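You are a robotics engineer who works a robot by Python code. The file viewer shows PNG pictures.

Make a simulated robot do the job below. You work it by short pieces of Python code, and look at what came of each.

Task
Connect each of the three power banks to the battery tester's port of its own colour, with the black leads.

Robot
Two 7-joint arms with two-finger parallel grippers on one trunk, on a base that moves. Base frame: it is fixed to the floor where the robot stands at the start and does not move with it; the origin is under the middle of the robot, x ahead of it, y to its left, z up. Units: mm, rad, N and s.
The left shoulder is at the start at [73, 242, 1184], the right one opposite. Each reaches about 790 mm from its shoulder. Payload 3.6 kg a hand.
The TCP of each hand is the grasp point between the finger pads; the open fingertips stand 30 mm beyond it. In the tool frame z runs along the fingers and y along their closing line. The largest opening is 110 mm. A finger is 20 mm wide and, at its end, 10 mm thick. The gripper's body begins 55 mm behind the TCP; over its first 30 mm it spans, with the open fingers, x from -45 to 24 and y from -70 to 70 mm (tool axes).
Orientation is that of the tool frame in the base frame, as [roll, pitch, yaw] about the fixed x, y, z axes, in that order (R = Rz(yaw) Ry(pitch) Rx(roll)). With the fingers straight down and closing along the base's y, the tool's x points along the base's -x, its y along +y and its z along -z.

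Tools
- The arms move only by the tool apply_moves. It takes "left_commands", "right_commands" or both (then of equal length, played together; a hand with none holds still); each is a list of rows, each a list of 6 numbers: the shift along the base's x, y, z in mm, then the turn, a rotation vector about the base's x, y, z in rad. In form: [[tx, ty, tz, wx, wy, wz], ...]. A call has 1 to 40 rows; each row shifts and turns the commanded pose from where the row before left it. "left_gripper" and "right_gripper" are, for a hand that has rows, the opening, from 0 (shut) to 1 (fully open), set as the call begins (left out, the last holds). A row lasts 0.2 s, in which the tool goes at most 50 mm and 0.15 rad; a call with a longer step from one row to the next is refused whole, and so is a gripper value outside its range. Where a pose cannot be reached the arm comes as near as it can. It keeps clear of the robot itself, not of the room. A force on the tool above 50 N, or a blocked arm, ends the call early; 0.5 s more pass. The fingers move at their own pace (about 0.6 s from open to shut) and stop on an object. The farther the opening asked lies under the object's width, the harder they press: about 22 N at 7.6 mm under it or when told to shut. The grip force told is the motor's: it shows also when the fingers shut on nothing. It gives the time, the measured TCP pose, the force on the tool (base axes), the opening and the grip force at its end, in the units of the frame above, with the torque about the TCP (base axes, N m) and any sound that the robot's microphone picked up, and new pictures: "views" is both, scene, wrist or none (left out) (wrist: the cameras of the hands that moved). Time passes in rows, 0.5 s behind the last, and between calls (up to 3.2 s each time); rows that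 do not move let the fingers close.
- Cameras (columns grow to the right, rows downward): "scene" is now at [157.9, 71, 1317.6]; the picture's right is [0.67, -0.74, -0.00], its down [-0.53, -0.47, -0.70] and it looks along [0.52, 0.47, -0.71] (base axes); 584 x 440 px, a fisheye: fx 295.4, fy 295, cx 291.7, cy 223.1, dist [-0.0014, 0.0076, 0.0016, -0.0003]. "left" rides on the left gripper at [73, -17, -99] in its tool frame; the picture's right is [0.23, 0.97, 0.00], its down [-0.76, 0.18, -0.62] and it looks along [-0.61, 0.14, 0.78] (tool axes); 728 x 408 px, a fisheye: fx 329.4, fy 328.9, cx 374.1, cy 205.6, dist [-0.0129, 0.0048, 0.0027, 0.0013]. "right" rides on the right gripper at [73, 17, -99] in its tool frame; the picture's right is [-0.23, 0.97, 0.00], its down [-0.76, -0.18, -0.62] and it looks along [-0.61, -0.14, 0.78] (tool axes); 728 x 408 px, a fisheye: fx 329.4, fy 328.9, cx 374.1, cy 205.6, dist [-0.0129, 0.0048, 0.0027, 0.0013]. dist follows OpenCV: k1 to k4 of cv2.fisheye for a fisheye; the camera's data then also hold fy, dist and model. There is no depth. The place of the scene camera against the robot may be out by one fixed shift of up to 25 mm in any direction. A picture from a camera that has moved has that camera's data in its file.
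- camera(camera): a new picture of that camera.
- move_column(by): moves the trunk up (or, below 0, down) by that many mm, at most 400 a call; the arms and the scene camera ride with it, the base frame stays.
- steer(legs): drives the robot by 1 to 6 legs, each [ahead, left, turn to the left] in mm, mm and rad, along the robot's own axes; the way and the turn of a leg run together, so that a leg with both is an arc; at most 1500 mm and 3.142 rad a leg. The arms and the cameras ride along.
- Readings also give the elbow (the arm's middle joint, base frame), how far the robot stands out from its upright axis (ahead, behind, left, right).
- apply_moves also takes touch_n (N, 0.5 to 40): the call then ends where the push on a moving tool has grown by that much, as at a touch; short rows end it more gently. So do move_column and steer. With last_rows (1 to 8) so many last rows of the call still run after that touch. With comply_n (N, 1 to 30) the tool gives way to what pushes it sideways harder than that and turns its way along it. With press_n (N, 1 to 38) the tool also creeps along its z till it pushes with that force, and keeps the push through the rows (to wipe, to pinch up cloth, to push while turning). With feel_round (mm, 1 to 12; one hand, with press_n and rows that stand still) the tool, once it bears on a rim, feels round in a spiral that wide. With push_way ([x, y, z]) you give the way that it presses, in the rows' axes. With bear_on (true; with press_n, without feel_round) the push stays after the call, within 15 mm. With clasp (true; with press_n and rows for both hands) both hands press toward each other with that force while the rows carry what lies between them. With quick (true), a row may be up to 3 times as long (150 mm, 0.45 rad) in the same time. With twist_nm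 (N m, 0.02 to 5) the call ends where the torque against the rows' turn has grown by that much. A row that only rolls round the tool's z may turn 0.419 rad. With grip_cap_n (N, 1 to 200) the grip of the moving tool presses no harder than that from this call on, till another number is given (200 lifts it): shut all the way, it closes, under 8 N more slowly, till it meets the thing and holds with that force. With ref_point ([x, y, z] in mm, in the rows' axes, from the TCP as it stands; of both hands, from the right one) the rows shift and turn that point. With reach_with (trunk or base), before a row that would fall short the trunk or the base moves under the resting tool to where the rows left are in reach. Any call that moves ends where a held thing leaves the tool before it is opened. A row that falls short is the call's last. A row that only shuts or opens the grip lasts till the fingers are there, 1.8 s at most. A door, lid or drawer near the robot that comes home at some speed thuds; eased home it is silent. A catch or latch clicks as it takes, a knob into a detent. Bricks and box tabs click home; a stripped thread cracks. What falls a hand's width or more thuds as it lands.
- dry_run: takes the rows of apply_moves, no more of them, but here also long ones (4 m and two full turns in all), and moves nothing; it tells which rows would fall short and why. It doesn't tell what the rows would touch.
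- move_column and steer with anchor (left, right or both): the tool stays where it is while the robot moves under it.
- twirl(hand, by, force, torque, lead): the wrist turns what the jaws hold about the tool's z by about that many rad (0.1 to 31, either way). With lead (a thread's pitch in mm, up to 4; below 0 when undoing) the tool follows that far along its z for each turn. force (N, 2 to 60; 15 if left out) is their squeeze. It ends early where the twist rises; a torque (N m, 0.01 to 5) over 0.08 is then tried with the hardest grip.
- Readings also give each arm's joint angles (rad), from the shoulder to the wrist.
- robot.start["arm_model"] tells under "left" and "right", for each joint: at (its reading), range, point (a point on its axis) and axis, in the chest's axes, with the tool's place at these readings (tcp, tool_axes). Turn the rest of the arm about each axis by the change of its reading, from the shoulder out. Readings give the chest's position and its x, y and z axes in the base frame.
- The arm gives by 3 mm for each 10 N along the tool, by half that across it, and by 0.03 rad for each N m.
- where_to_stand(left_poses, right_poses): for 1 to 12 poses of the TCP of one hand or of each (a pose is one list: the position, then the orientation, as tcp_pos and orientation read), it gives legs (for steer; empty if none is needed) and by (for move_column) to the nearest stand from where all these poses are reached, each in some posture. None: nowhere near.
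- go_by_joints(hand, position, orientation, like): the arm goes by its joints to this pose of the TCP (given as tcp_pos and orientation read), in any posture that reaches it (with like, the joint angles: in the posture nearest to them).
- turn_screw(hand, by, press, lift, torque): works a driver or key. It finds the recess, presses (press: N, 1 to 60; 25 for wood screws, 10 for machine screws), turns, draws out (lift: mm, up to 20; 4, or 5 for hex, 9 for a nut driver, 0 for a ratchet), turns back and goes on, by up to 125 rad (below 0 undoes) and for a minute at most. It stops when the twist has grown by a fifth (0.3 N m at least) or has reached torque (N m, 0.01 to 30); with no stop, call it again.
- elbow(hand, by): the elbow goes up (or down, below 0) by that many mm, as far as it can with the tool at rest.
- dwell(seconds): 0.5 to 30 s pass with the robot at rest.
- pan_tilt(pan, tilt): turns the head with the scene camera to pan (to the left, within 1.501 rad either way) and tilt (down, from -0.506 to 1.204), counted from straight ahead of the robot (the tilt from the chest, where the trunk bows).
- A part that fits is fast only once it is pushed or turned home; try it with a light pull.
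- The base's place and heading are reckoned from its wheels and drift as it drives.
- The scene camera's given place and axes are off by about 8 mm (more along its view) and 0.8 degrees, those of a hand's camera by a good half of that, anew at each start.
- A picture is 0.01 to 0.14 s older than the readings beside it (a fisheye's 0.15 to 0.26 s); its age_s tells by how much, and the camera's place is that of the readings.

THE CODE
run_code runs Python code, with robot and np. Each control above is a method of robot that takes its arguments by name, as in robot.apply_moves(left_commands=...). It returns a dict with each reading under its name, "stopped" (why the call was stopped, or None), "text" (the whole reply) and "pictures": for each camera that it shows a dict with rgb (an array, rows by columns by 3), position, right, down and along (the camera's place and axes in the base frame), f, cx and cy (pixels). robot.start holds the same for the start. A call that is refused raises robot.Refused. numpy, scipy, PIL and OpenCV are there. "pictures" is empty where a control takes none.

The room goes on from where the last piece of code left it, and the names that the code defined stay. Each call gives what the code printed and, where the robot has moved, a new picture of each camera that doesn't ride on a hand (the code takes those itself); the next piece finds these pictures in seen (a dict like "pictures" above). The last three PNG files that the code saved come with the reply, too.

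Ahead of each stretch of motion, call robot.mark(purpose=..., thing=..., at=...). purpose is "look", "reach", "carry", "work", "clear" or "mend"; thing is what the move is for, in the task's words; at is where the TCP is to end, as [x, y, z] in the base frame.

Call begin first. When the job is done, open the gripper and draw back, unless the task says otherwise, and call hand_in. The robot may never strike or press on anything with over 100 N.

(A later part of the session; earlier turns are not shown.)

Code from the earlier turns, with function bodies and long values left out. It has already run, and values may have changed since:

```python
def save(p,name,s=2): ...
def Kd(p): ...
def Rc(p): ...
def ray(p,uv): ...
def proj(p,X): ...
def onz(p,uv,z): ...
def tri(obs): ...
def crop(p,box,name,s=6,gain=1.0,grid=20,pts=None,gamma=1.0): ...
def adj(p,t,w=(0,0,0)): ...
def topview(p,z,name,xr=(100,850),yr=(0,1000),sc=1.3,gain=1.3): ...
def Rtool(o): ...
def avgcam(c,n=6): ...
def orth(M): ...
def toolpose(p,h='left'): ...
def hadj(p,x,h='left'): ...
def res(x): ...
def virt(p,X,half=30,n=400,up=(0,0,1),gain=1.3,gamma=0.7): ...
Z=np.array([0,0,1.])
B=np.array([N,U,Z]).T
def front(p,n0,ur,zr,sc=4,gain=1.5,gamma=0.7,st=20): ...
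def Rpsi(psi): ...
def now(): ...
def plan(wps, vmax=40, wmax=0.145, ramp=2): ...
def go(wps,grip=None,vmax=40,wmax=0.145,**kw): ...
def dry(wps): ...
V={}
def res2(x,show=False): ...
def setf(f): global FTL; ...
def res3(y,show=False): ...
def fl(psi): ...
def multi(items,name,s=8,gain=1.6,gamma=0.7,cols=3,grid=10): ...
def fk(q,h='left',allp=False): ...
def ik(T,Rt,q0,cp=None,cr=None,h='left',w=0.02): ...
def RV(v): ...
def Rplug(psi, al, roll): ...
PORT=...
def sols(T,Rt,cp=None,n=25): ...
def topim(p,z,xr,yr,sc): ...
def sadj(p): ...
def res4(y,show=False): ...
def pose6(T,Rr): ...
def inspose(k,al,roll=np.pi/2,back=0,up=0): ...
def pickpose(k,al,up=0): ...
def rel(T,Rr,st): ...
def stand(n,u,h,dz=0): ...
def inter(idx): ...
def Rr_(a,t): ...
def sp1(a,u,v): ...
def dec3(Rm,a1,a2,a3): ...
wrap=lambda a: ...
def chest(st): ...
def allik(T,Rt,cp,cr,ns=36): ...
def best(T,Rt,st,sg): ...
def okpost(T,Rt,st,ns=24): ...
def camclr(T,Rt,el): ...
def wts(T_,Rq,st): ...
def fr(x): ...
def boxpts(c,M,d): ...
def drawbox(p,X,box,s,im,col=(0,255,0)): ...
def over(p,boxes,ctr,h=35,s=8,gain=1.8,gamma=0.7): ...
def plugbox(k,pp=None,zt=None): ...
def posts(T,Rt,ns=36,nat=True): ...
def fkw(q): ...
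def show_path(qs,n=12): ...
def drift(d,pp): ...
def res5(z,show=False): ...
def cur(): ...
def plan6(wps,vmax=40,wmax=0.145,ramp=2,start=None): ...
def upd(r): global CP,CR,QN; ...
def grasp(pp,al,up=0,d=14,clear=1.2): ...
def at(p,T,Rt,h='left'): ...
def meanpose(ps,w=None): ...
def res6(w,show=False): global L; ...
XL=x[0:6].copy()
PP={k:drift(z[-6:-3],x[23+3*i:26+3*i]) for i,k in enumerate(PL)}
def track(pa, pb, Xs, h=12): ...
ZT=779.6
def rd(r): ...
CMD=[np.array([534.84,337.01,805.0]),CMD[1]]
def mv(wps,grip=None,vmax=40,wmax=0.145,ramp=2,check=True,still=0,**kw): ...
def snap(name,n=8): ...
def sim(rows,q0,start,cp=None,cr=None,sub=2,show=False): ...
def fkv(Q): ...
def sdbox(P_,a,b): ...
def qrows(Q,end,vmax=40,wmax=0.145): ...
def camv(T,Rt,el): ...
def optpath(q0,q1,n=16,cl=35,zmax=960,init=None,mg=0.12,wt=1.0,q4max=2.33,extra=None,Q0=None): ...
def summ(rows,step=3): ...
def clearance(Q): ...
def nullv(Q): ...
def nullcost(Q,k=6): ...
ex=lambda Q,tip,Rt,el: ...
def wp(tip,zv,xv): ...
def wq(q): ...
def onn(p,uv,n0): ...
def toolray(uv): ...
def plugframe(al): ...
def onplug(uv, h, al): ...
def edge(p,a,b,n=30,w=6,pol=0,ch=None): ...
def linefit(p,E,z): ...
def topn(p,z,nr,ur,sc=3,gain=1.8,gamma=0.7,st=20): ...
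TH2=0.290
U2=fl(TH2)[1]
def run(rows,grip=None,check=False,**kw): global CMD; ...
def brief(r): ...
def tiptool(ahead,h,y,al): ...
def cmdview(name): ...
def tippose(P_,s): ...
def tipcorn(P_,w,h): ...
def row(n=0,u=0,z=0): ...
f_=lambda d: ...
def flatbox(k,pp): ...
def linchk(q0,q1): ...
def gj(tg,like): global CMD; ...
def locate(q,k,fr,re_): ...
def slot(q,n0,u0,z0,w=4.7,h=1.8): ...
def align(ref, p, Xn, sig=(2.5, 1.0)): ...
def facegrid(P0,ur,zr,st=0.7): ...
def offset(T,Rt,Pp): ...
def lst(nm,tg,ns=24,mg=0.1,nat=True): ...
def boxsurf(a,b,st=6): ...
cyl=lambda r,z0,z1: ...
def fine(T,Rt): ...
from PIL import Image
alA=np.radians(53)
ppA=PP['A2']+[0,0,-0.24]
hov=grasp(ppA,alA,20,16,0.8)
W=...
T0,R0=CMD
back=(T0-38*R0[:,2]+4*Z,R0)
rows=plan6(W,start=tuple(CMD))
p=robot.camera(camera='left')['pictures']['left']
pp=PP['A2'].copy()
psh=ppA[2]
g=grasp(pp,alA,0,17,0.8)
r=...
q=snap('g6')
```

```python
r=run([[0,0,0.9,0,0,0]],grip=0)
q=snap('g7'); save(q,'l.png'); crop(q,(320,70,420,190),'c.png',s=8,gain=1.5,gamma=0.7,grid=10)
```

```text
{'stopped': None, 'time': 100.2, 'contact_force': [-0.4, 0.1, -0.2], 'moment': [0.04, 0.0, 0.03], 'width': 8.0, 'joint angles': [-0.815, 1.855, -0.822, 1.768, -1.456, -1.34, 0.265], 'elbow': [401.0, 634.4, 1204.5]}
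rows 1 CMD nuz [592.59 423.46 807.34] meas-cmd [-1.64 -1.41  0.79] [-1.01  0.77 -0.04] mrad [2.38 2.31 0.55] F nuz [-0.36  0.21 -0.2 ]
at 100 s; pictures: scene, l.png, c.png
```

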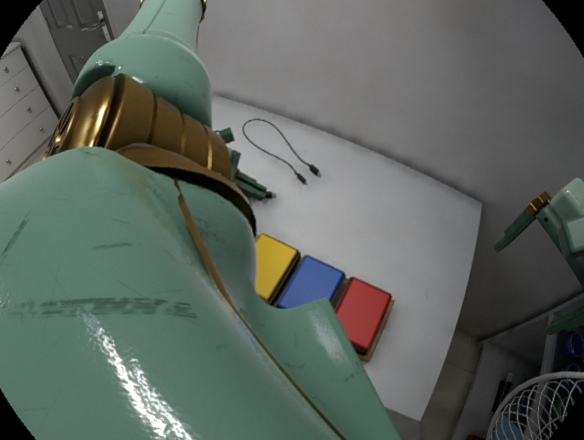

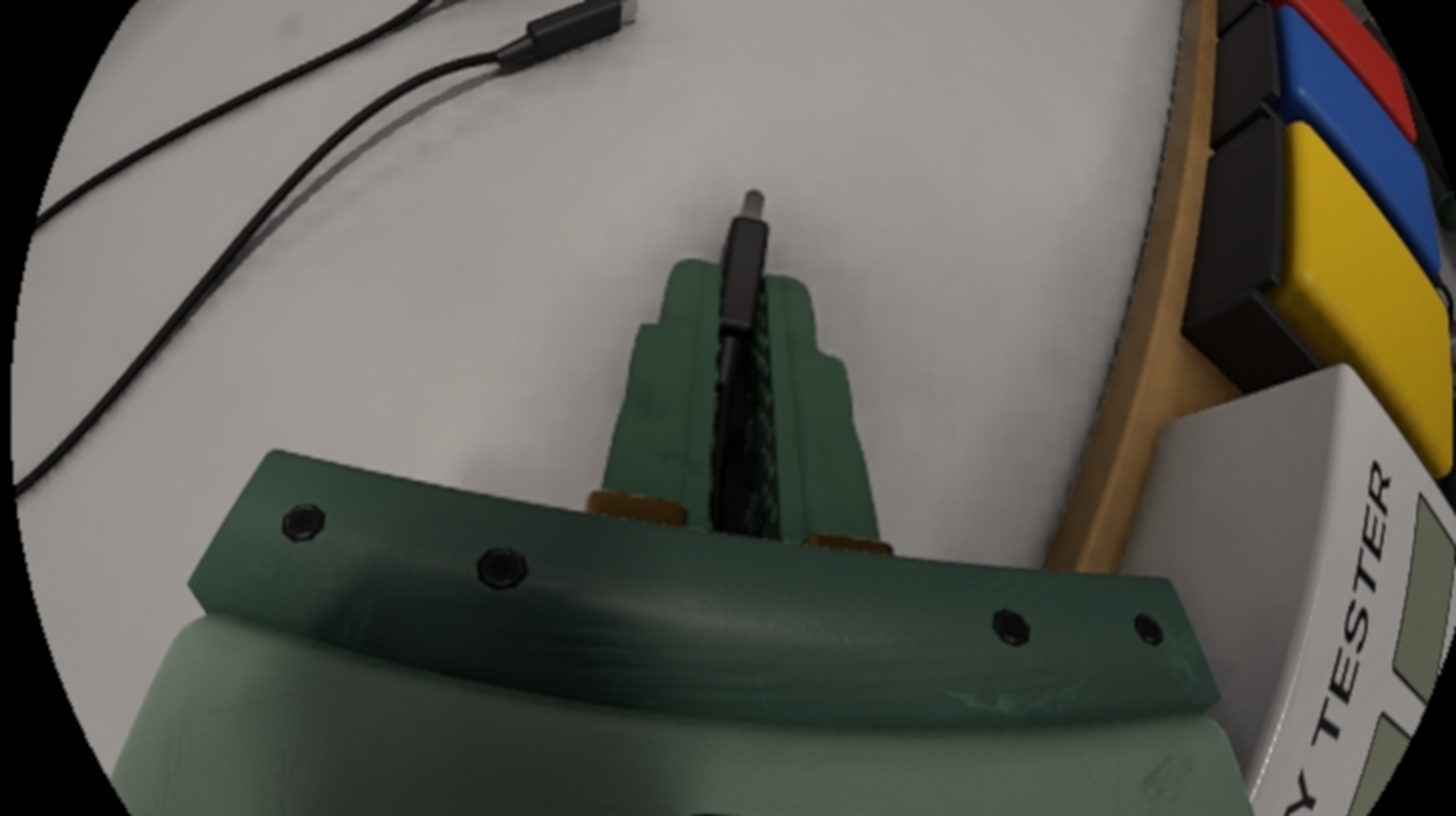

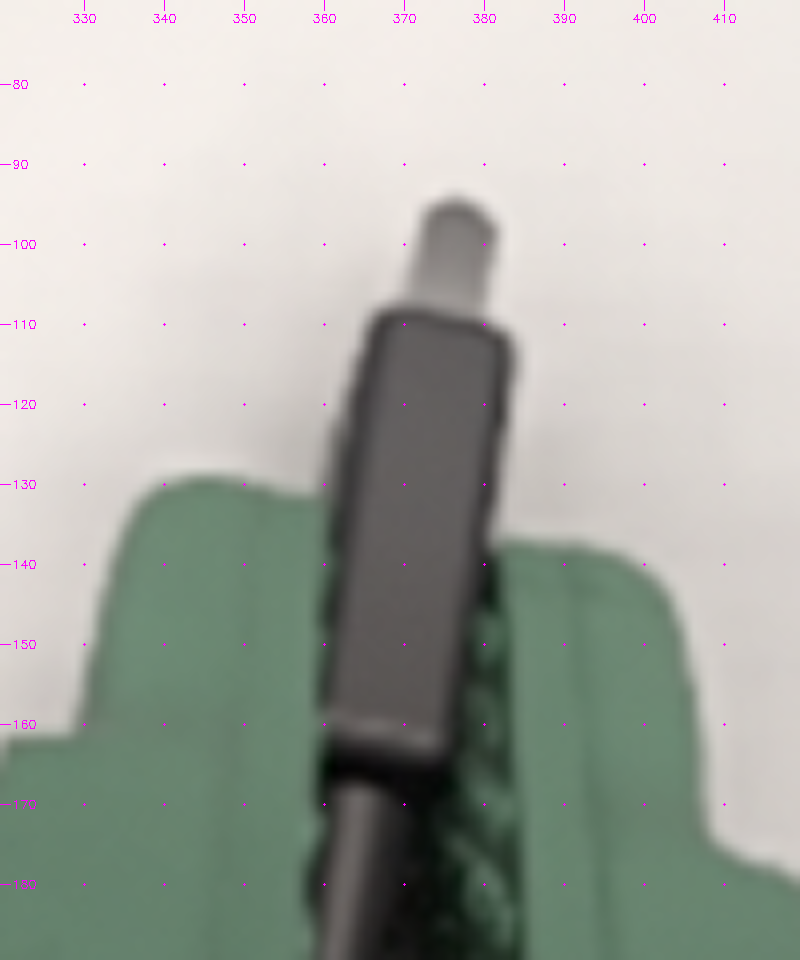

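```python
al=alA
t=onplug((376.9,94.3),3.7,al); print(t,onplug((375,109.3),5.9,al),onplug((368,163.5),5.9,al))
TIP=tiptool(t[0],-1.6,t[1],al); RI=Rplug(TH2,al,np.pi/2); Pp=B@np.array(PORT['Byel'])
print(fine(*tippose(Pp,9.5)))
lst('Byel',tippose(Pp,-16))
T0,R0=CMD
W=[(T0+45*Z,R0),wp((545,420,905),(.3,-.76,-.55),(.28,-.5,.82)),wp((430,440,935),(.32,-.86,-.38),(.55,-.18,.8)),wp((325,425,915),(.52,-.84,-.15),(.8,.42,.38)),wp((315,345,875),(.74,-.67,-.03),(.67,.74,.06)),tippose(Pp,-16)]
rows=plan6(W,start=tuple(CMD)); print(len(rows)); summ(rows,2)
p=robot.camera(camera='right')['pictures']['right']; save(p,'r.png')
```

```text
[29.66  0.31] [19.76  0.23] [-7.26  0.68]
{'rail': 11, 'housing': 27, 'bump': 51, 'flange': 59, 'wrist': 76, 'cam': 4}
Byel 0.51 [-0.41  0.89 -1.51  1.83 -1.14 -2.35  1.45] [366. 545. 996.] 88 25.0
Byel 0.44 [-0.71  0.83 -1.12  1.83 -1.46 -2.04  1.37] [ 321.  567. 1023.] 100 25.0
Byel 0.22 [-0.94  0.72 -0.79  1.83 -1.73 -1.8   1.38] [ 270.  575. 1049.] 109 25.0
Byel 0.16 [-0.41  0.89 -1.51  1.83  0.26  2.35  2.85] [366. 545. 996.] 88 25.0
Byel 0.11 [-0.94  0.72 -0.79  1.83  0.29  1.8  -2.89] [ 270.  575. 1049.] 109 25.0
20
1 [-0.79  1.9  -0.87  1.8  -1.42 -1.38  0.28] tip [602. 401. 802.] el [ 566.  493. 1214.] z [ 0.32 -0.73 -0.6 ] x [ 0.24 -0.55  0.8 ] env 4 3 cam 105
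3 [-0.68  2.07 -1.12  1.95 -1.33 -1.6   0.35] tip [590. 406. 865.] el [ 578.  463. 1259.] z [ 0.31 -0.74 -0.59] x [ 0.24 -0.54  0.81] env 40 3 cam 95
5 [-0.62  2.07 -1.39  2.04 -1.35 -1.86  0.42] tip [530. 424. 911.] el [ 569.  471. 1269.] z [ 0.3  -0.78 -0.54] x [ 0.3  -0.46  0.83] env 48 0 cam 79
7 [-0.59  1.91 -1.57  2.03 -1.39 -2.11  0.6 ] tip [458. 436. 931.] el [ 549.  507. 1240.] z [ 0.31 -0.85 -0.43] x [ 0.47 -0.26  0.84] env 53 0 cam 63
9 [-0.58  1.73 -1.68  1.97 -1.37 -2.29  0.8 ] tip [403. 442. 935.] el [ 521.  539. 1200.] z [ 0.35 -0.88 -0.33] x [ 0.63 -0.04  0.77] env 57 0 cam 55
11 [-0.59  1.54 -1.73  1.9  -1.33 -2.44  1.03] tip [358. 441. 929.] el [ 489.  562. 1158.] z [ 0.4  -0.88 -0.25] x [0.76 0.17 0.63] env 45 4 cam 54
13 [-0.61  1.38 -1.71  1.85 -1.26 -2.54  1.27] tip [328. 431. 919.] el [ 455.  575. 1122.] z [ 0.49 -0.86 -0.17] x [0.81 0.37 0.45] env 56 1 cam 60
15 [-0.6   1.24 -1.65  1.88 -1.21 -2.55  1.43] tip [321. 399. 904.] el [ 425.  578. 1090.] z [ 0.61 -0.79 -0.1 ] x [0.78 0.57 0.25] env 44 1 cam 70
17 [-0.53  1.03 -1.6   1.9  -1.18 -2.49  1.48] tip [315. 345. 875.] el [ 383.  569. 1039.] z [ 0.74 -0.67 -0.03] x [0.67 0.74 0.06] env 32 1 cam 79
19 [-0.42  0.9  -1.55  1.85 -1.13 -2.39  1.46] tip [336. 303. 833.] el [ 369.  548. 1000.] z [ 0.8  -0.6  -0.01] x [0.6 0.8 0. ] env 9 1 cam 86
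20 [-0.39  0.89 -1.54  1.83 -1.12 -2.37  1.46] tip [342. 296. 824.] el [369. 543. 994.] z [ 0.8  -0.59 -0.  ] x [0.59 0.8  0.  ] env 3 1 cam 87
max ik err 0.0 min arm clearance 4.0 | every row is in reach
at 100 s; pictures: scene, r.png
```

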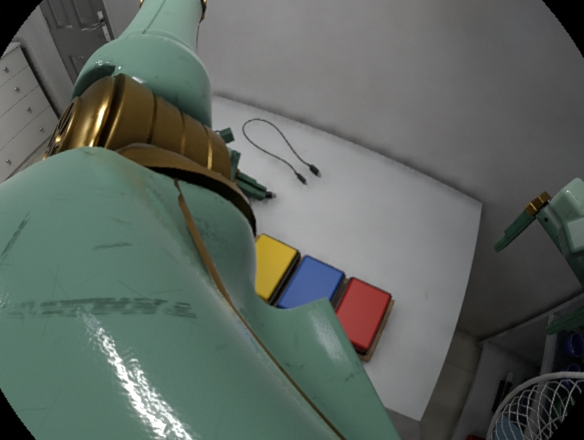

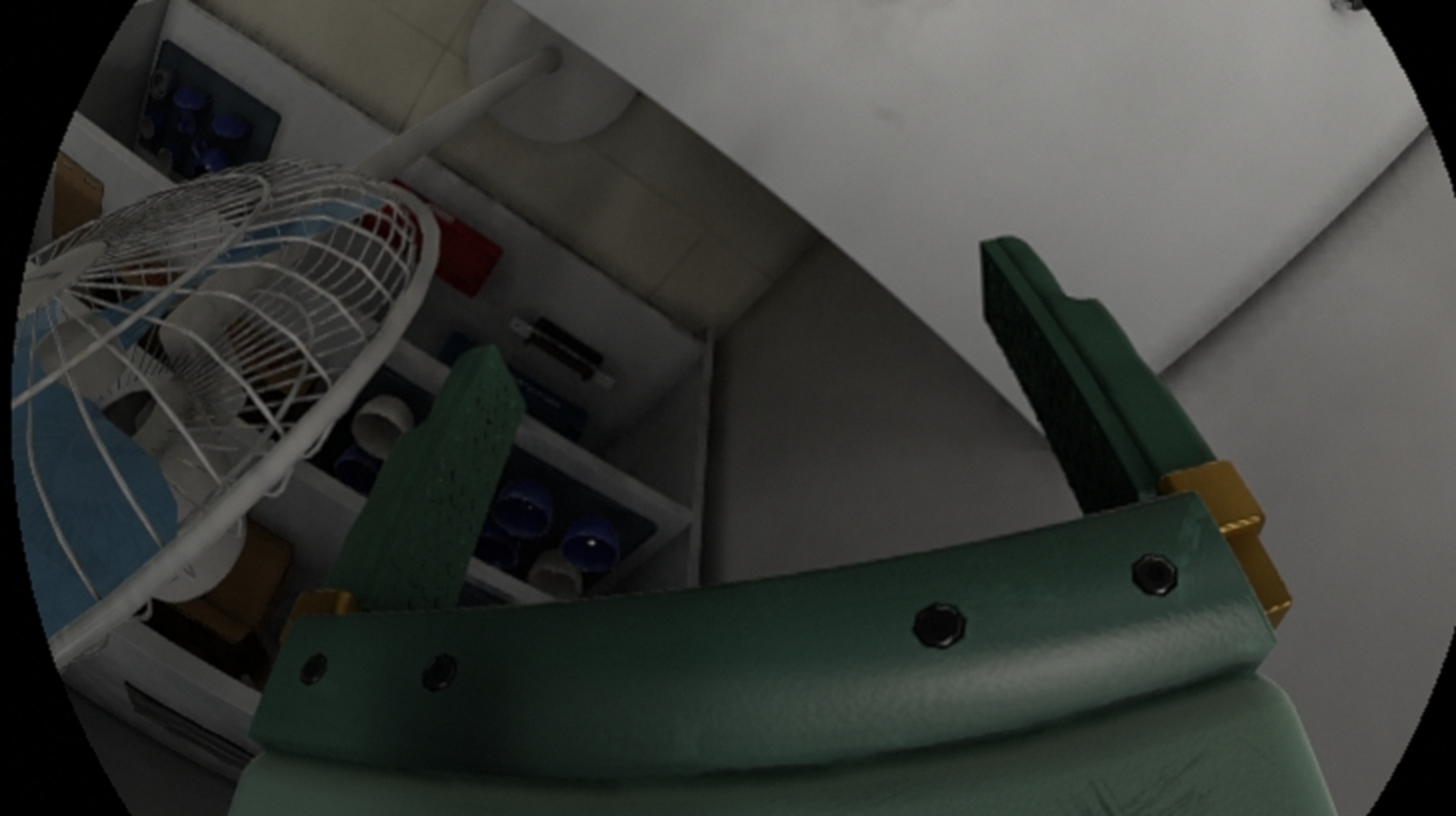

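```python
W=[(T0+45*Z,R0),wp((545,425,905),(.3,-.76,-.55),(.28,-.5,.82)),wp((430,452,937),(.32,-.86,-.38),(.55,-.18,.8)),wp((300,425,905),(.56,-.82,-.12),(.8,.48,.32))]
rows=plan6(W,vmax=32,start=tuple(CMD)); print(len(rows)); summ(rows,4)
robot.mark(purpose='carry',thing="wide plug of the second lead to the yellow power bank",at=list(map(float,tippose(Pp,-16)[0])))
r=run(rows,check=True)
q=snap('s1'); crop(q,(0,0,728,408),'l.png',s=2,gain=1.5,gamma=0.7,grid=0)
```

```text
17
1 [-0.8   1.89 -0.86  1.79 -1.43 -1.37  0.27] tip [602. 401. 800.] el [ 565.  494. 1211.] z [ 0.32 -0.73 -0.6 ] x [ 0.24 -0.55  0.8 ] env 4 3 cam 105
5 [-0.63  2.09 -1.29  2.   -1.33 -1.76  0.4 ] tip [560. 420. 896.] el [ 574.  464. 1270.] z [ 0.31 -0.76 -0.57] x [ 0.26 -0.51  0.82] env 53 5 cam 86
9 [-0.57  1.87 -1.63  1.98 -1.37 -2.19  0.68] tip [447. 448. 935.] el [ 542.  516. 1233.] z [ 0.31 -0.86 -0.41] x [ 0.5  -0.22  0.84] env 57 0 cam 59
13 [-0.56  1.49 -1.77  1.86 -1.26 -2.54  1.11] tip [351. 447. 929.] el [ 479.  566. 1146.] z [ 0.43 -0.88 -0.22] x [0.75 0.21 0.62] env 49 4 cam 50
17 [-0.62  1.22 -1.7   1.78 -1.16 -2.66  1.45] tip [300. 425. 905.] el [ 418.  581. 1090.] z [ 0.56 -0.82 -0.12] x [0.8  0.5  0.33] env 60 1 cam 63
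max ik err 0.0 min arm clearance 4.0 | every row is in reach
{'stopped': None, 'time': 103.9, 'contact_force': [0.6, 0.3, 0.0], 'moment': [0.0, -0.01, -0.02], 'width': 8.0, 'joint angles': [-0.62, 1.218, -1.712, 1.778, -1.154, -2.674, 1.452], 'elbow': [240.7, 671.5, 1088.8]}
rows 17 CMD nuz [283.2 449.6 908.6] meas-cmd [-2.7  -1.6   1.63] [-1.73 -0.49 -0.3 ] mrad [-2.27 -1.05 -0.46] F nuz [0.66 0.12 0.  ]
at 106 s; pictures: scene, l.png
```

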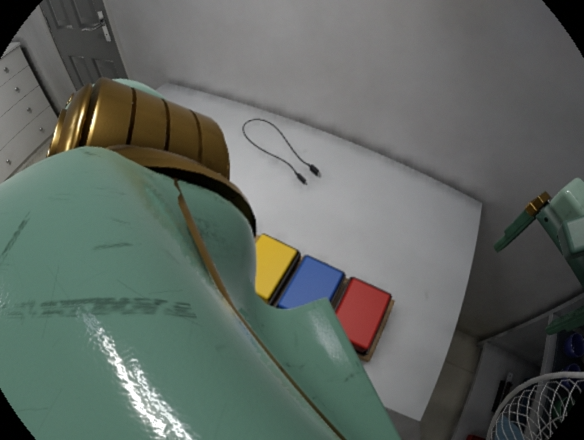

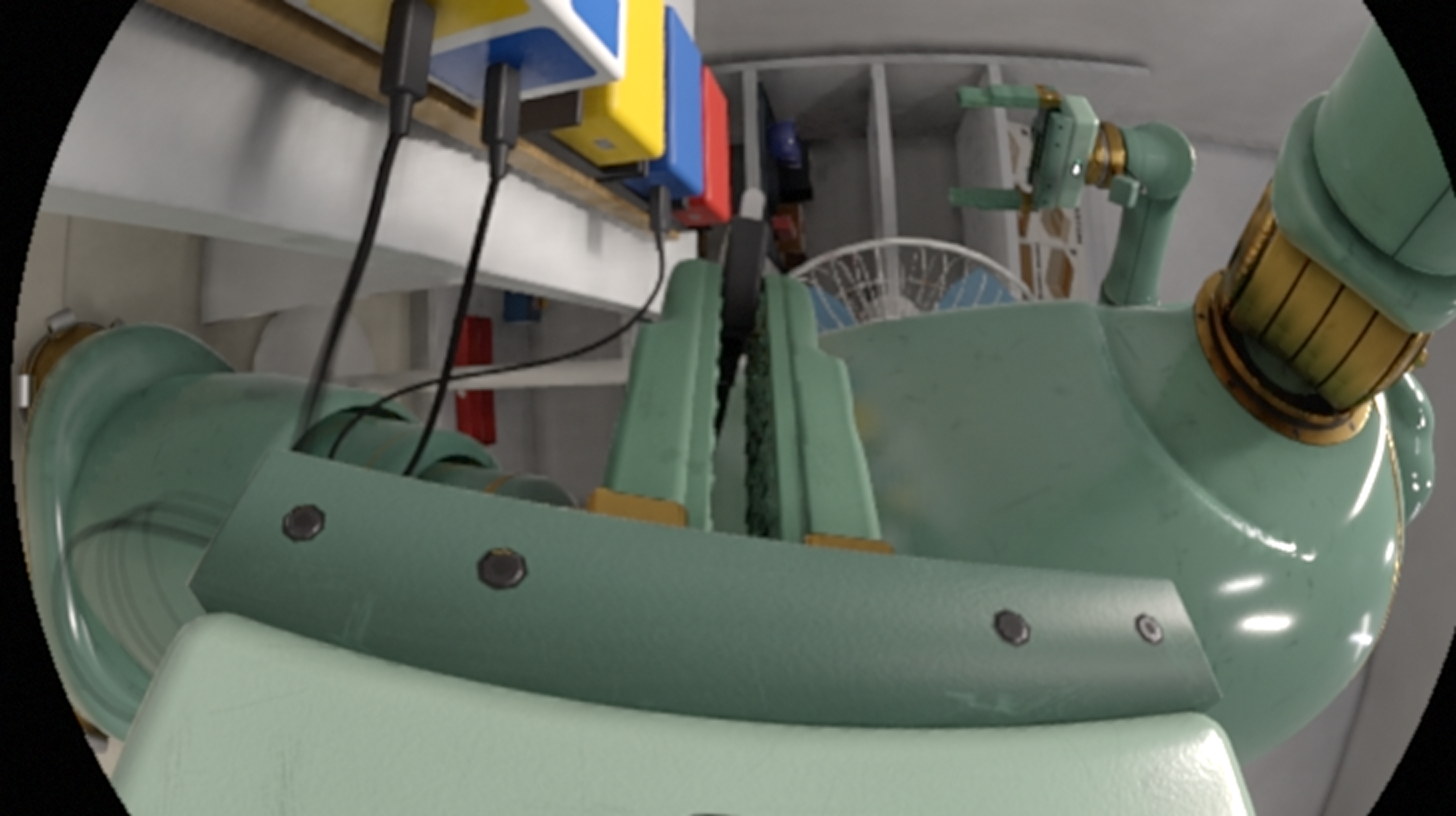

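```python
a=tippose(Pp,-32)
W=[wp((305,345,878),(.74,-.67,-.03),(.67,.74,.06)),(a[0]+10*Z+3*U2,RI),tippose(Pp,-16)]
rows=plan6(W,vmax=25,start=tuple(CMD)); print(len(rows)); summ(rows,4)
r=run(rows,check=True)
q=snap('s2'); crop(q,(0,0,728,408),'l.png',s=2,gain=1.5,gamma=0.7,grid=0)
crop(q,(320,30,440,170),'c.png',s=7,gain=1.5,gamma=0.7,grid=10,pts=proj(q,np.array(tipcorn(Pp,15,7.1))))
Image.fromarray(np.hstack([front(q,387.6,(245,345),(795,850),sc=7),front(hadj(V['p2'],XL),388.5,(155,255),(795,850),sc=7)])).save('f.png')
```

```text
10
1 [-0.61  1.21 -1.71  1.79 -1.16 -2.66  1.46] tip [300. 418. 904.] el [ 415.  580. 1085.] z [ 0.58 -0.81 -0.11] x [0.79 0.53 0.3 ] env 60 1 cam 64
5 [-0.5   1.01 -1.67  1.89 -1.14 -2.56  1.49] tip [305. 345. 878.] el [ 380.  566. 1032.] z [ 0.74 -0.67 -0.03] x [0.67 0.74 0.06] env 42 1 cam 75
9 [-0.36  0.88 -1.6   1.83 -1.07 -2.43  1.48] tip [335. 296. 828.] el [370. 539. 990.] z [ 0.8  -0.59 -0.  ] x [0.59 0.8  0.  ] env 10 1 cam 84
10 [-0.35  0.89 -1.6   1.83 -1.06 -2.42  1.48] tip [342. 296. 824.] el [374. 539. 990.] z [ 0.8  -0.59  0.  ] x [ 0.59  0.8  -0.  ] env 3 1 cam 85
max ik err 0.0 min arm clearance 25.0 | every row is in reach
{'stopped': None, 'time': 108.8, 'contact_force': [0.2, -0.2, -0.9], 'moment': [-0.02, 0.04, -0.02], 'width': 8.0, 'joint angles': [-0.377, 0.89, -1.566, 1.836, -1.098, -2.393, 1.468], 'elbow': [206.7, 624.2, 991.4]}
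rows 10 CMD nuz [317.79 313.46 824.29] meas-cmd [-0.66 -1.32  3.04] [-0.39  0.04  0.01] mrad [ 1.84  1.75 -2.81] F nuz [ 0.14 -0.25 -0.9 ]
at 110 s; pictures: scene, l.png, c.png, f.png
```

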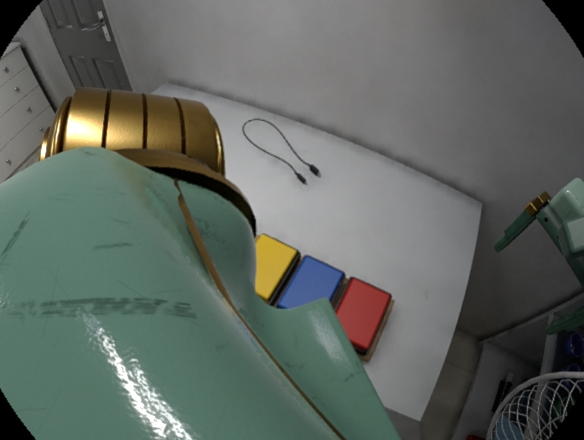

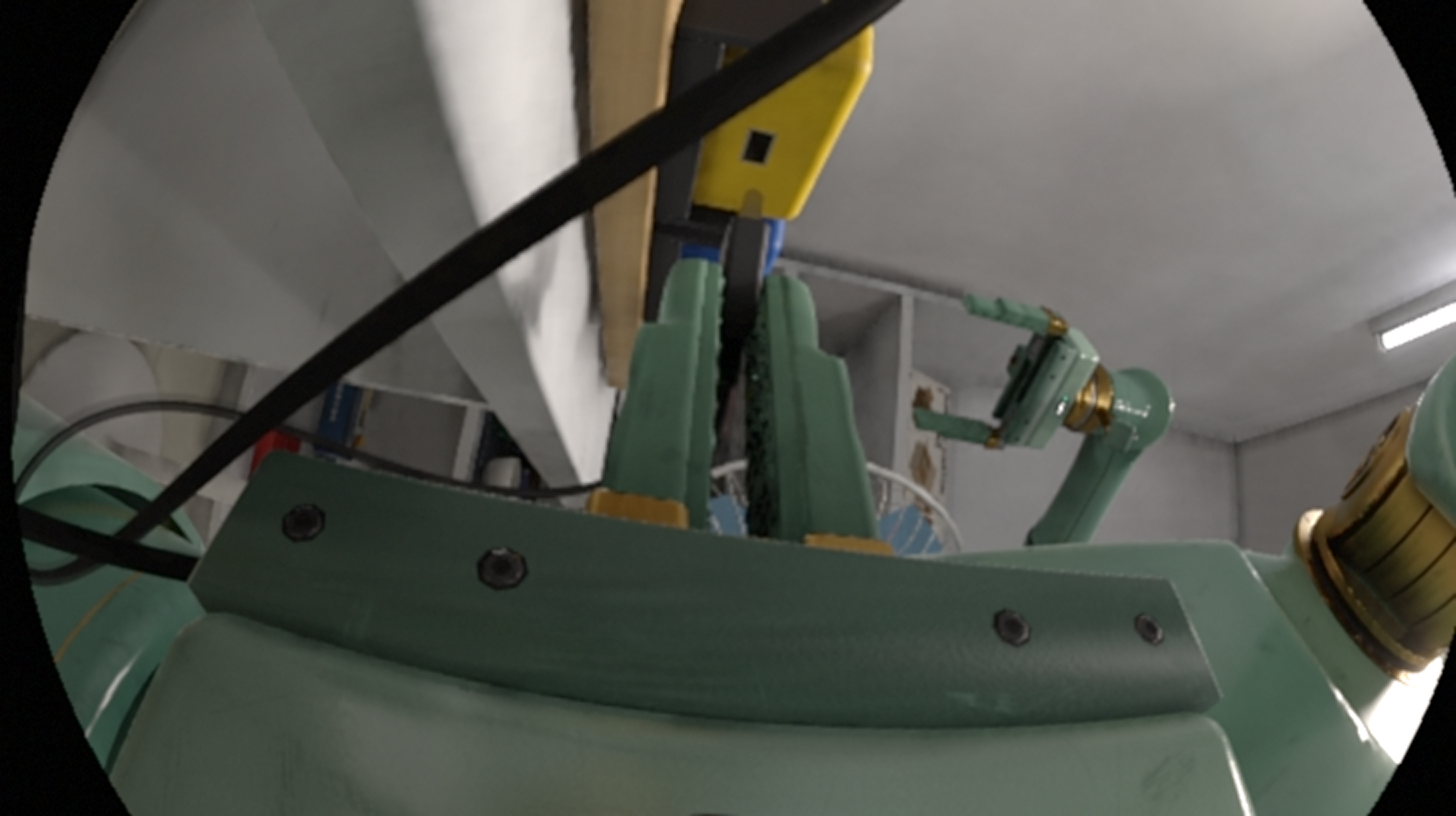

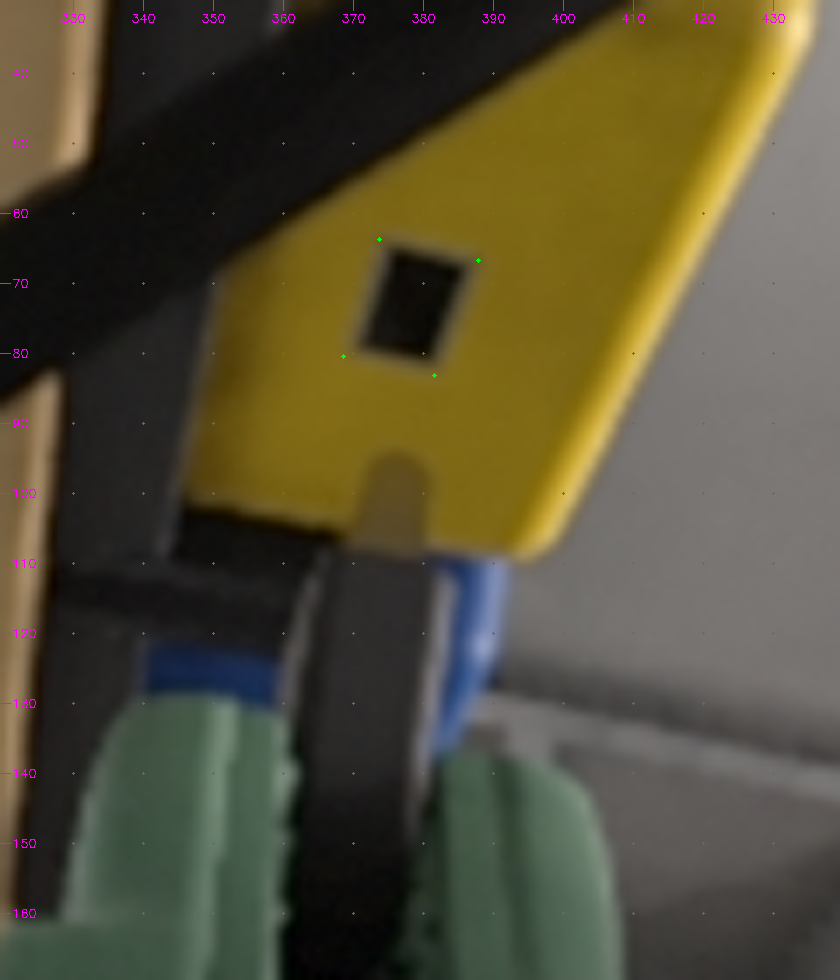

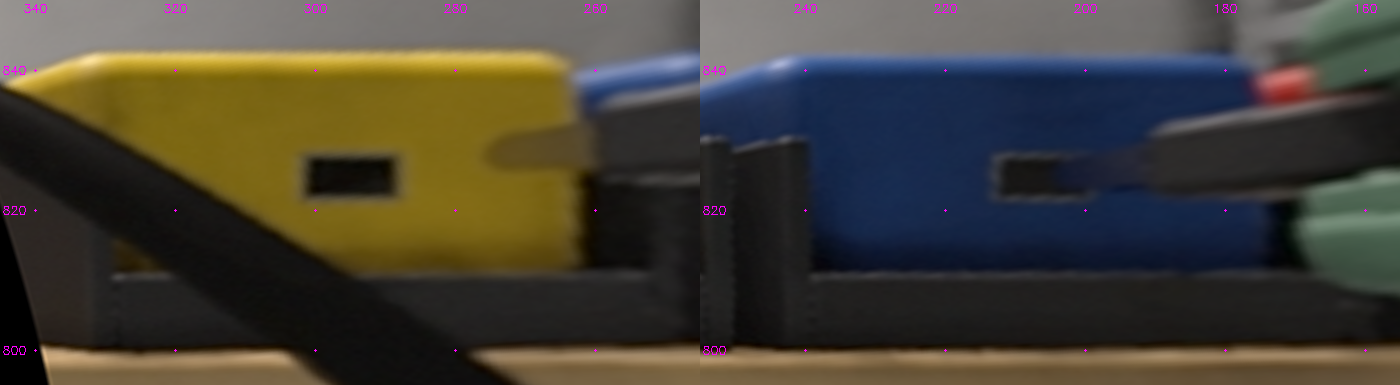

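```python
q1=hadj(V['s1'],XL); q2=hadj(V['s2'],XL)
for n0 in (384,386,387.6,389,391):
    print(n0,slot(q2,n0,294.7-(n0-387.6)*1.3,824.9,7,3.2))
ims=[np.hstack([front(qq,n0,(255,340),(805,850),sc=7,st=10) for qq in (q1,q2)]) for n0 in (387.6,)]
ims+=[np.hstack([front(hadj(V[k],XL),388.5,(165,250),(805,850),sc=7,st=10) for k in ks]) for ks in (('p1','p3'),('p4','p5'))]
Image.fromarray(np.vstack(ims)).save('f.png')
for k in ('p1','p2','p3','p4','p5','p6','s2'): print(k,toolpose(V[k])[0]@B, np.array(hadj(V[k],XL)['position'])@B)
```

```text
384 [299.56 824.34]
386 [297.03 824.61]
387.6 [295.01 824.83]
389 [293.24 825.02]
391 [290.71 825.29]
p1 [315.64 222.09 826.04] [276.47 337.17 811.49]
p2 [331.52 224.11 824.11] [291.37 338.85 809.5 ]
p3 [337.12 225.26 824.23] [296.99 340.02 809.66]
p4 [339.37 221.74 825.39] [299.   336.44 811.08]
p5 [350.58 221.35 825.6 ] [310.7  336.21 811.22]
p6 [345.7  222.09 825.17] [305.57 336.85 810.66]
s2 [317.54 313.23 824.92] [281.37 429.31 810.49]
at 110 s; pictures: f.png
```

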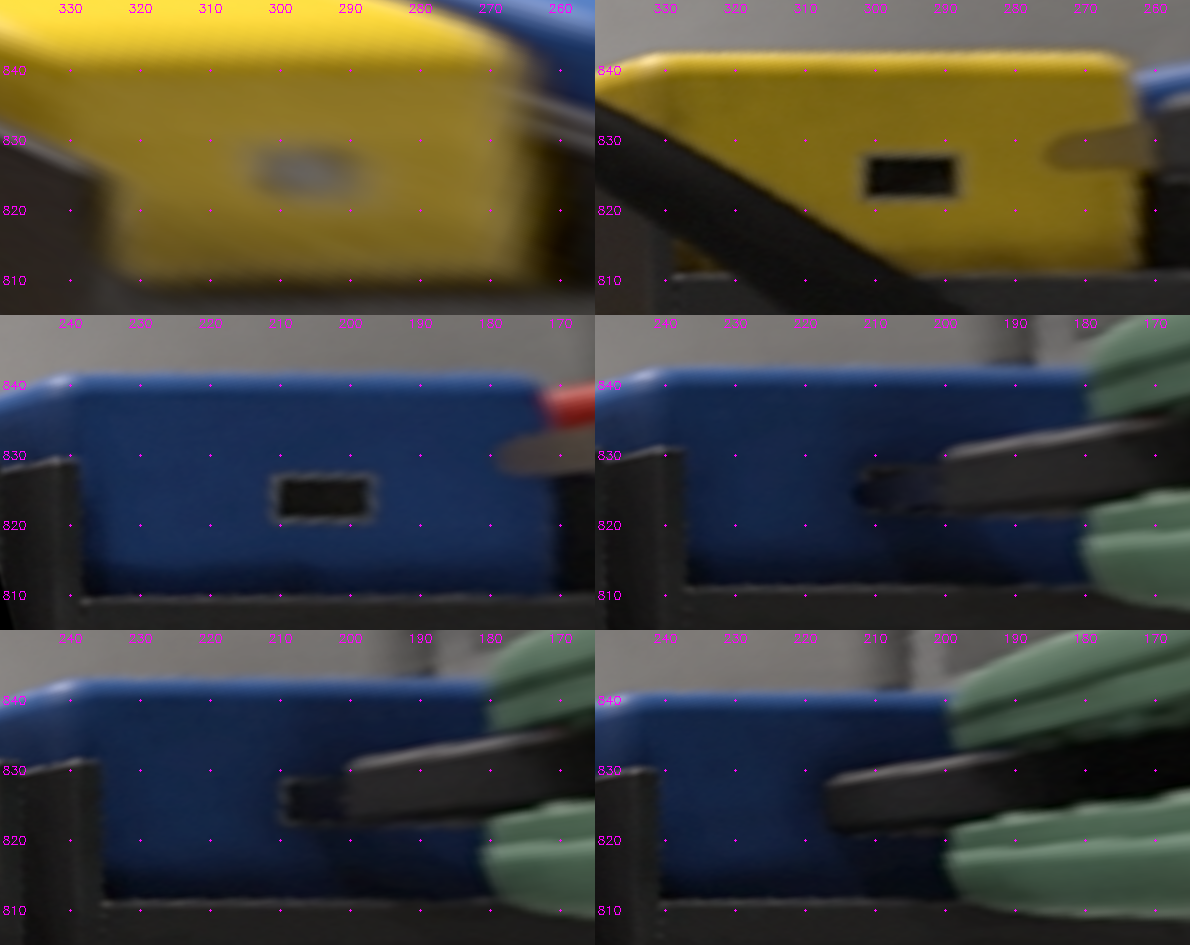

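```python
REFB=V['s2']; P0=np.array([387.9,294.6,824.85]); Pp=B@P0
o=offset(*toolpose(V['s2']),Pp)
r=run([row(6,0.1,-0.2),row(4,0.1,-0.1),row(2)])
q=snap('s3')
G=facegrid(P0,(262,332),(803,846)); G=G[(G[:,2]>811+(G[:,1]-290)*0.55+6)|(G[:,1]<280)]
T,Rt=align(REFB,V['s3'],G); o=offset(T,Rt,Pp)
qa=hadj(at(V['s3'],T,Rt),XL)
crop(qa,(320,30,440,170),'c.png',s=7,gain=1.5,gamma=0.7,grid=10,pts=proj(qa,np.array(tipcorn(Pp,15,7.1)+tipcorn(T+Rt@TIP,12,4.5))))
crop(q,(0,0,728,408),'l.png',s=2,gain=1.5,gamma=0.7,grid=0)
```

```text
slot - tip (n,u,z) [16.57  0.39 -0.32]
{'stopped': None, 'time': 110.4, 'contact_force': [0.1, 1.2, 0.1], 'moment': [0.03, 0.01, -0.06], 'width': 8.0, 'joint angles': [-0.363, 0.92, -1.557, 1.857, -1.093, -2.372, 1.468], 'elbow': [215.4, 626.0, 993.7]}
rows 3 CMD nuz [329.78 313.78 823.99] meas-cmd [-0.41 -0.93  1.53] [0.79 1.03 1.11] mrad [ 0.9   3.14 -2.01] F nuz [0.43 1.13 0.1 ]
align d nuz [-33.45  64.26 -10.41] rms 0.094 1848
slot - tip (n,u,z) [ 37.04 -64.67  10.5 ]
at 111 s; pictures: scene, c.png, l.png
```

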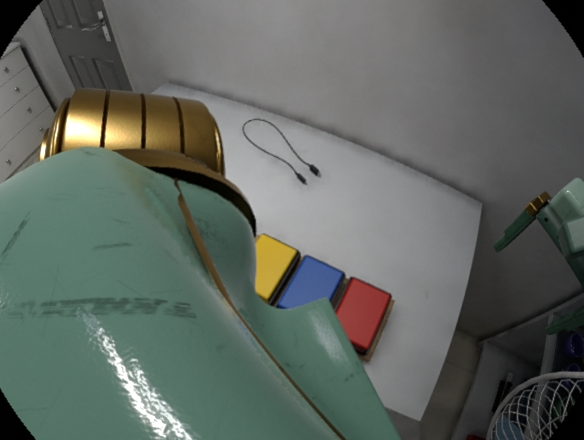

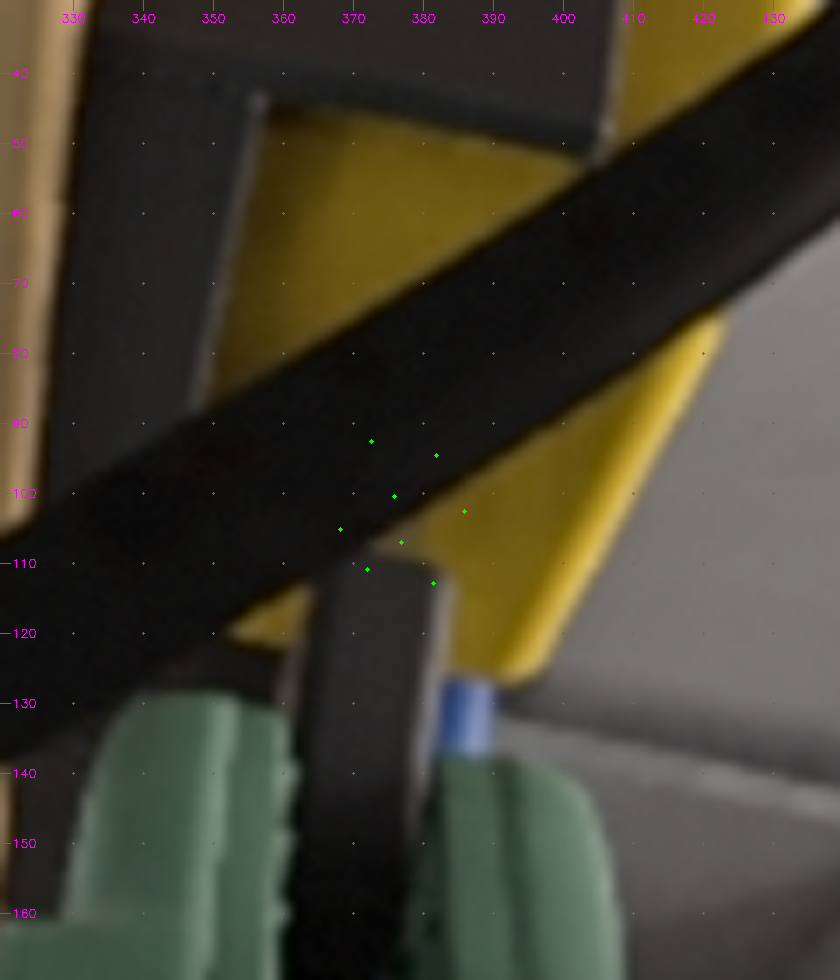

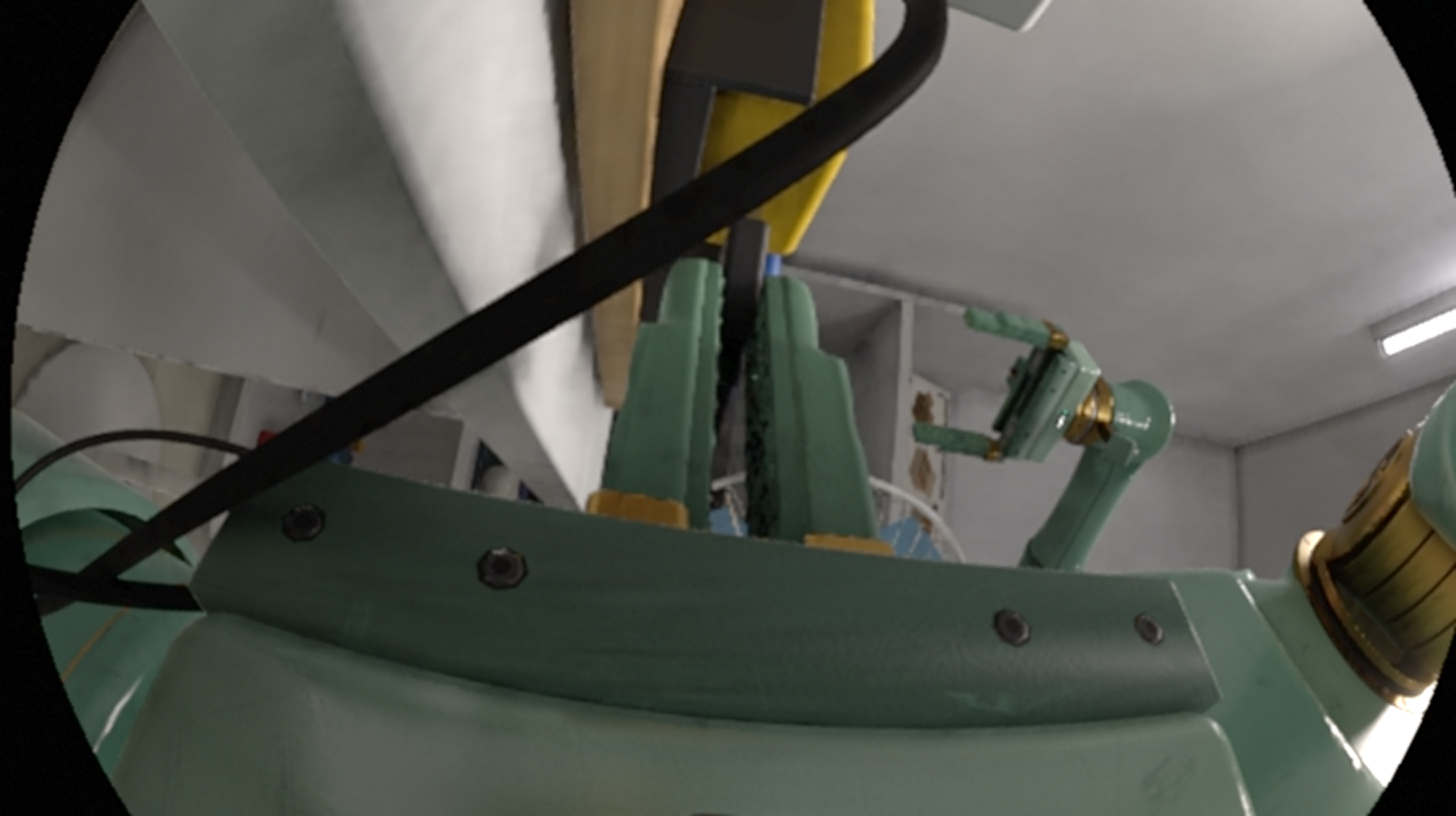

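```python
def dl(uv,a,b):
    a=np.array(a,float);b=np.array(b,float); d=(b-a)/np.linalg.norm(b-a); return np.abs((uv-a)@np.array([-d[1],d[0]]))
G=facegrid(P0,(252,345),(797,848))
q2=hadj(V['s2'],XL); q3=hadj(V['s3'],XL)
ok=(dl(proj(q2,G@B.T),(320,74),(410,15))>17)&(dl(proj(q3,G@B.T),(320,121),(440,45))>20)&(proj(q2,G@B.T)[:,1]>4)
T,Rt=align(REFB,V['s3'],G[ok],sig=(1.5,1.0)); o=offset(T,Rt,Pp)
qa=hadj(at(V['s3'],T,Rt),XL)
Image.fromarray(np.vstack([front(qq,387.9,(245,350),(790,850),sc=8,st=10) for qq in (q2,qa)])).save('f.png')
```

```text
align d nuz [-0.29 -0.09  0.27] rms 0.043 1976
slot - tip (n,u,z) [ 4.53  0.01 -0.17]
at 111 s; pictures: f.png
```

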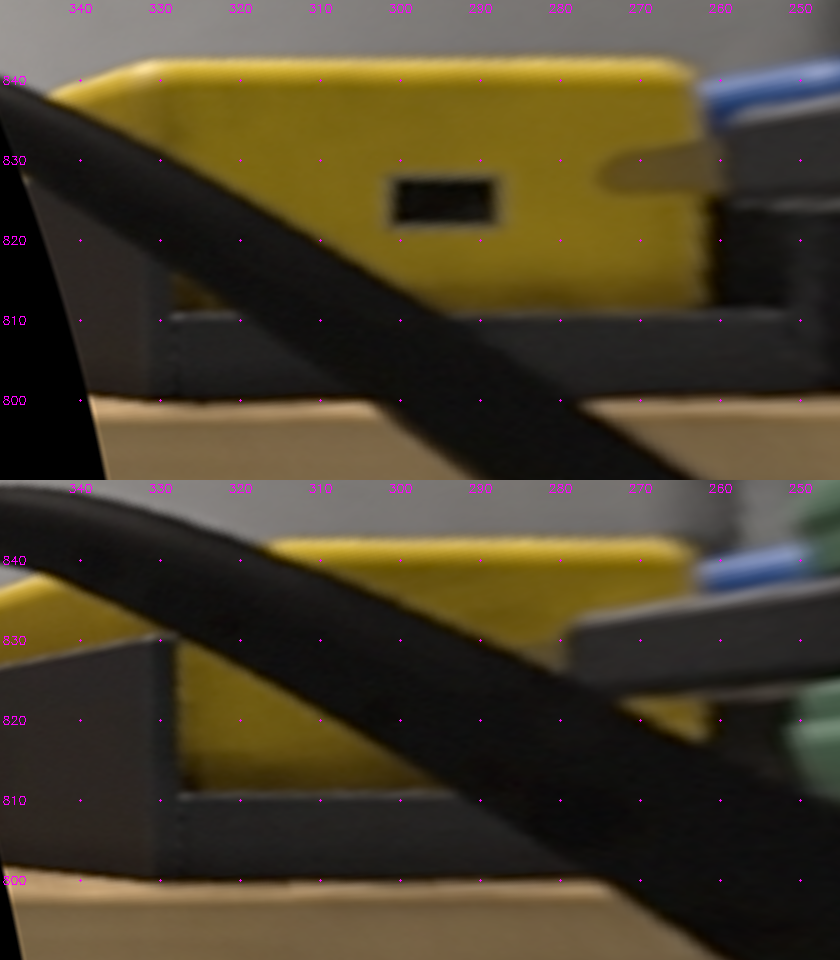

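```python
robot.mark(purpose='work',thing="wide plug into the yellow power bank",at=list(map(float,tippose(Pp,9.5)[0])))
r=run([row(2,-0.7,-0.2),row(1.5)]+[row(1)]*9,touch_n=6)
q=snap('s4')
crop(q,(0,0,728,408),'l.png',s=2,gain=1.5,gamma=0.7,grid=0)
crop(q,(320,30,440,170),'c.png',s=7,gain=1.5,gamma=0.7,grid=10)
print(r['text'][-300:]); offset(*toolpose(V['s4']),Pp)
```

```text
{'stopped': "stopped in row 11 (left hand): the force on the tool changed by as much as was asked; the commanded pose now lies on the row's line, as far along as the tool got", 'time': 113.3, 'contact_force': [0.0, -1.3, 1.0], 'moment': [-0.02, -0.05, 0.01], 'width': 8.0, 'joint angles': [-0.351, 0.937, -1.55, 1.871, -1.093, -2.353, 1.463], 'elbow': [222.6, 631.7, 1000.3]}
rows 11 CMD nuz [339.09 313.17 823.79] meas-cmd [-0.42 -2.3   2.15] [ 0.24 -0.47  1.01] mrad [ 1.25  0.02 -2.53] F nuz [-0.36 -1.25  1.  ]
.0, 156.4, 1185.4]
chest axes: [[0.9216, -0.358, -0.15], [0.362, 0.9322, -0.0001], [0.1398, -0.0542, 0.9887]]
head pan, tilt: [1.152, 1.0]
stopped in row 11 (left hand): the force on the tool changed by as much as was asked; the commanded pose now lies on the row's line, as far along as the tool got
slot - tip (n,u,z) [-4.94  1.21  0.12]
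at 113 s; pictures: scene, l.png, c.png
```

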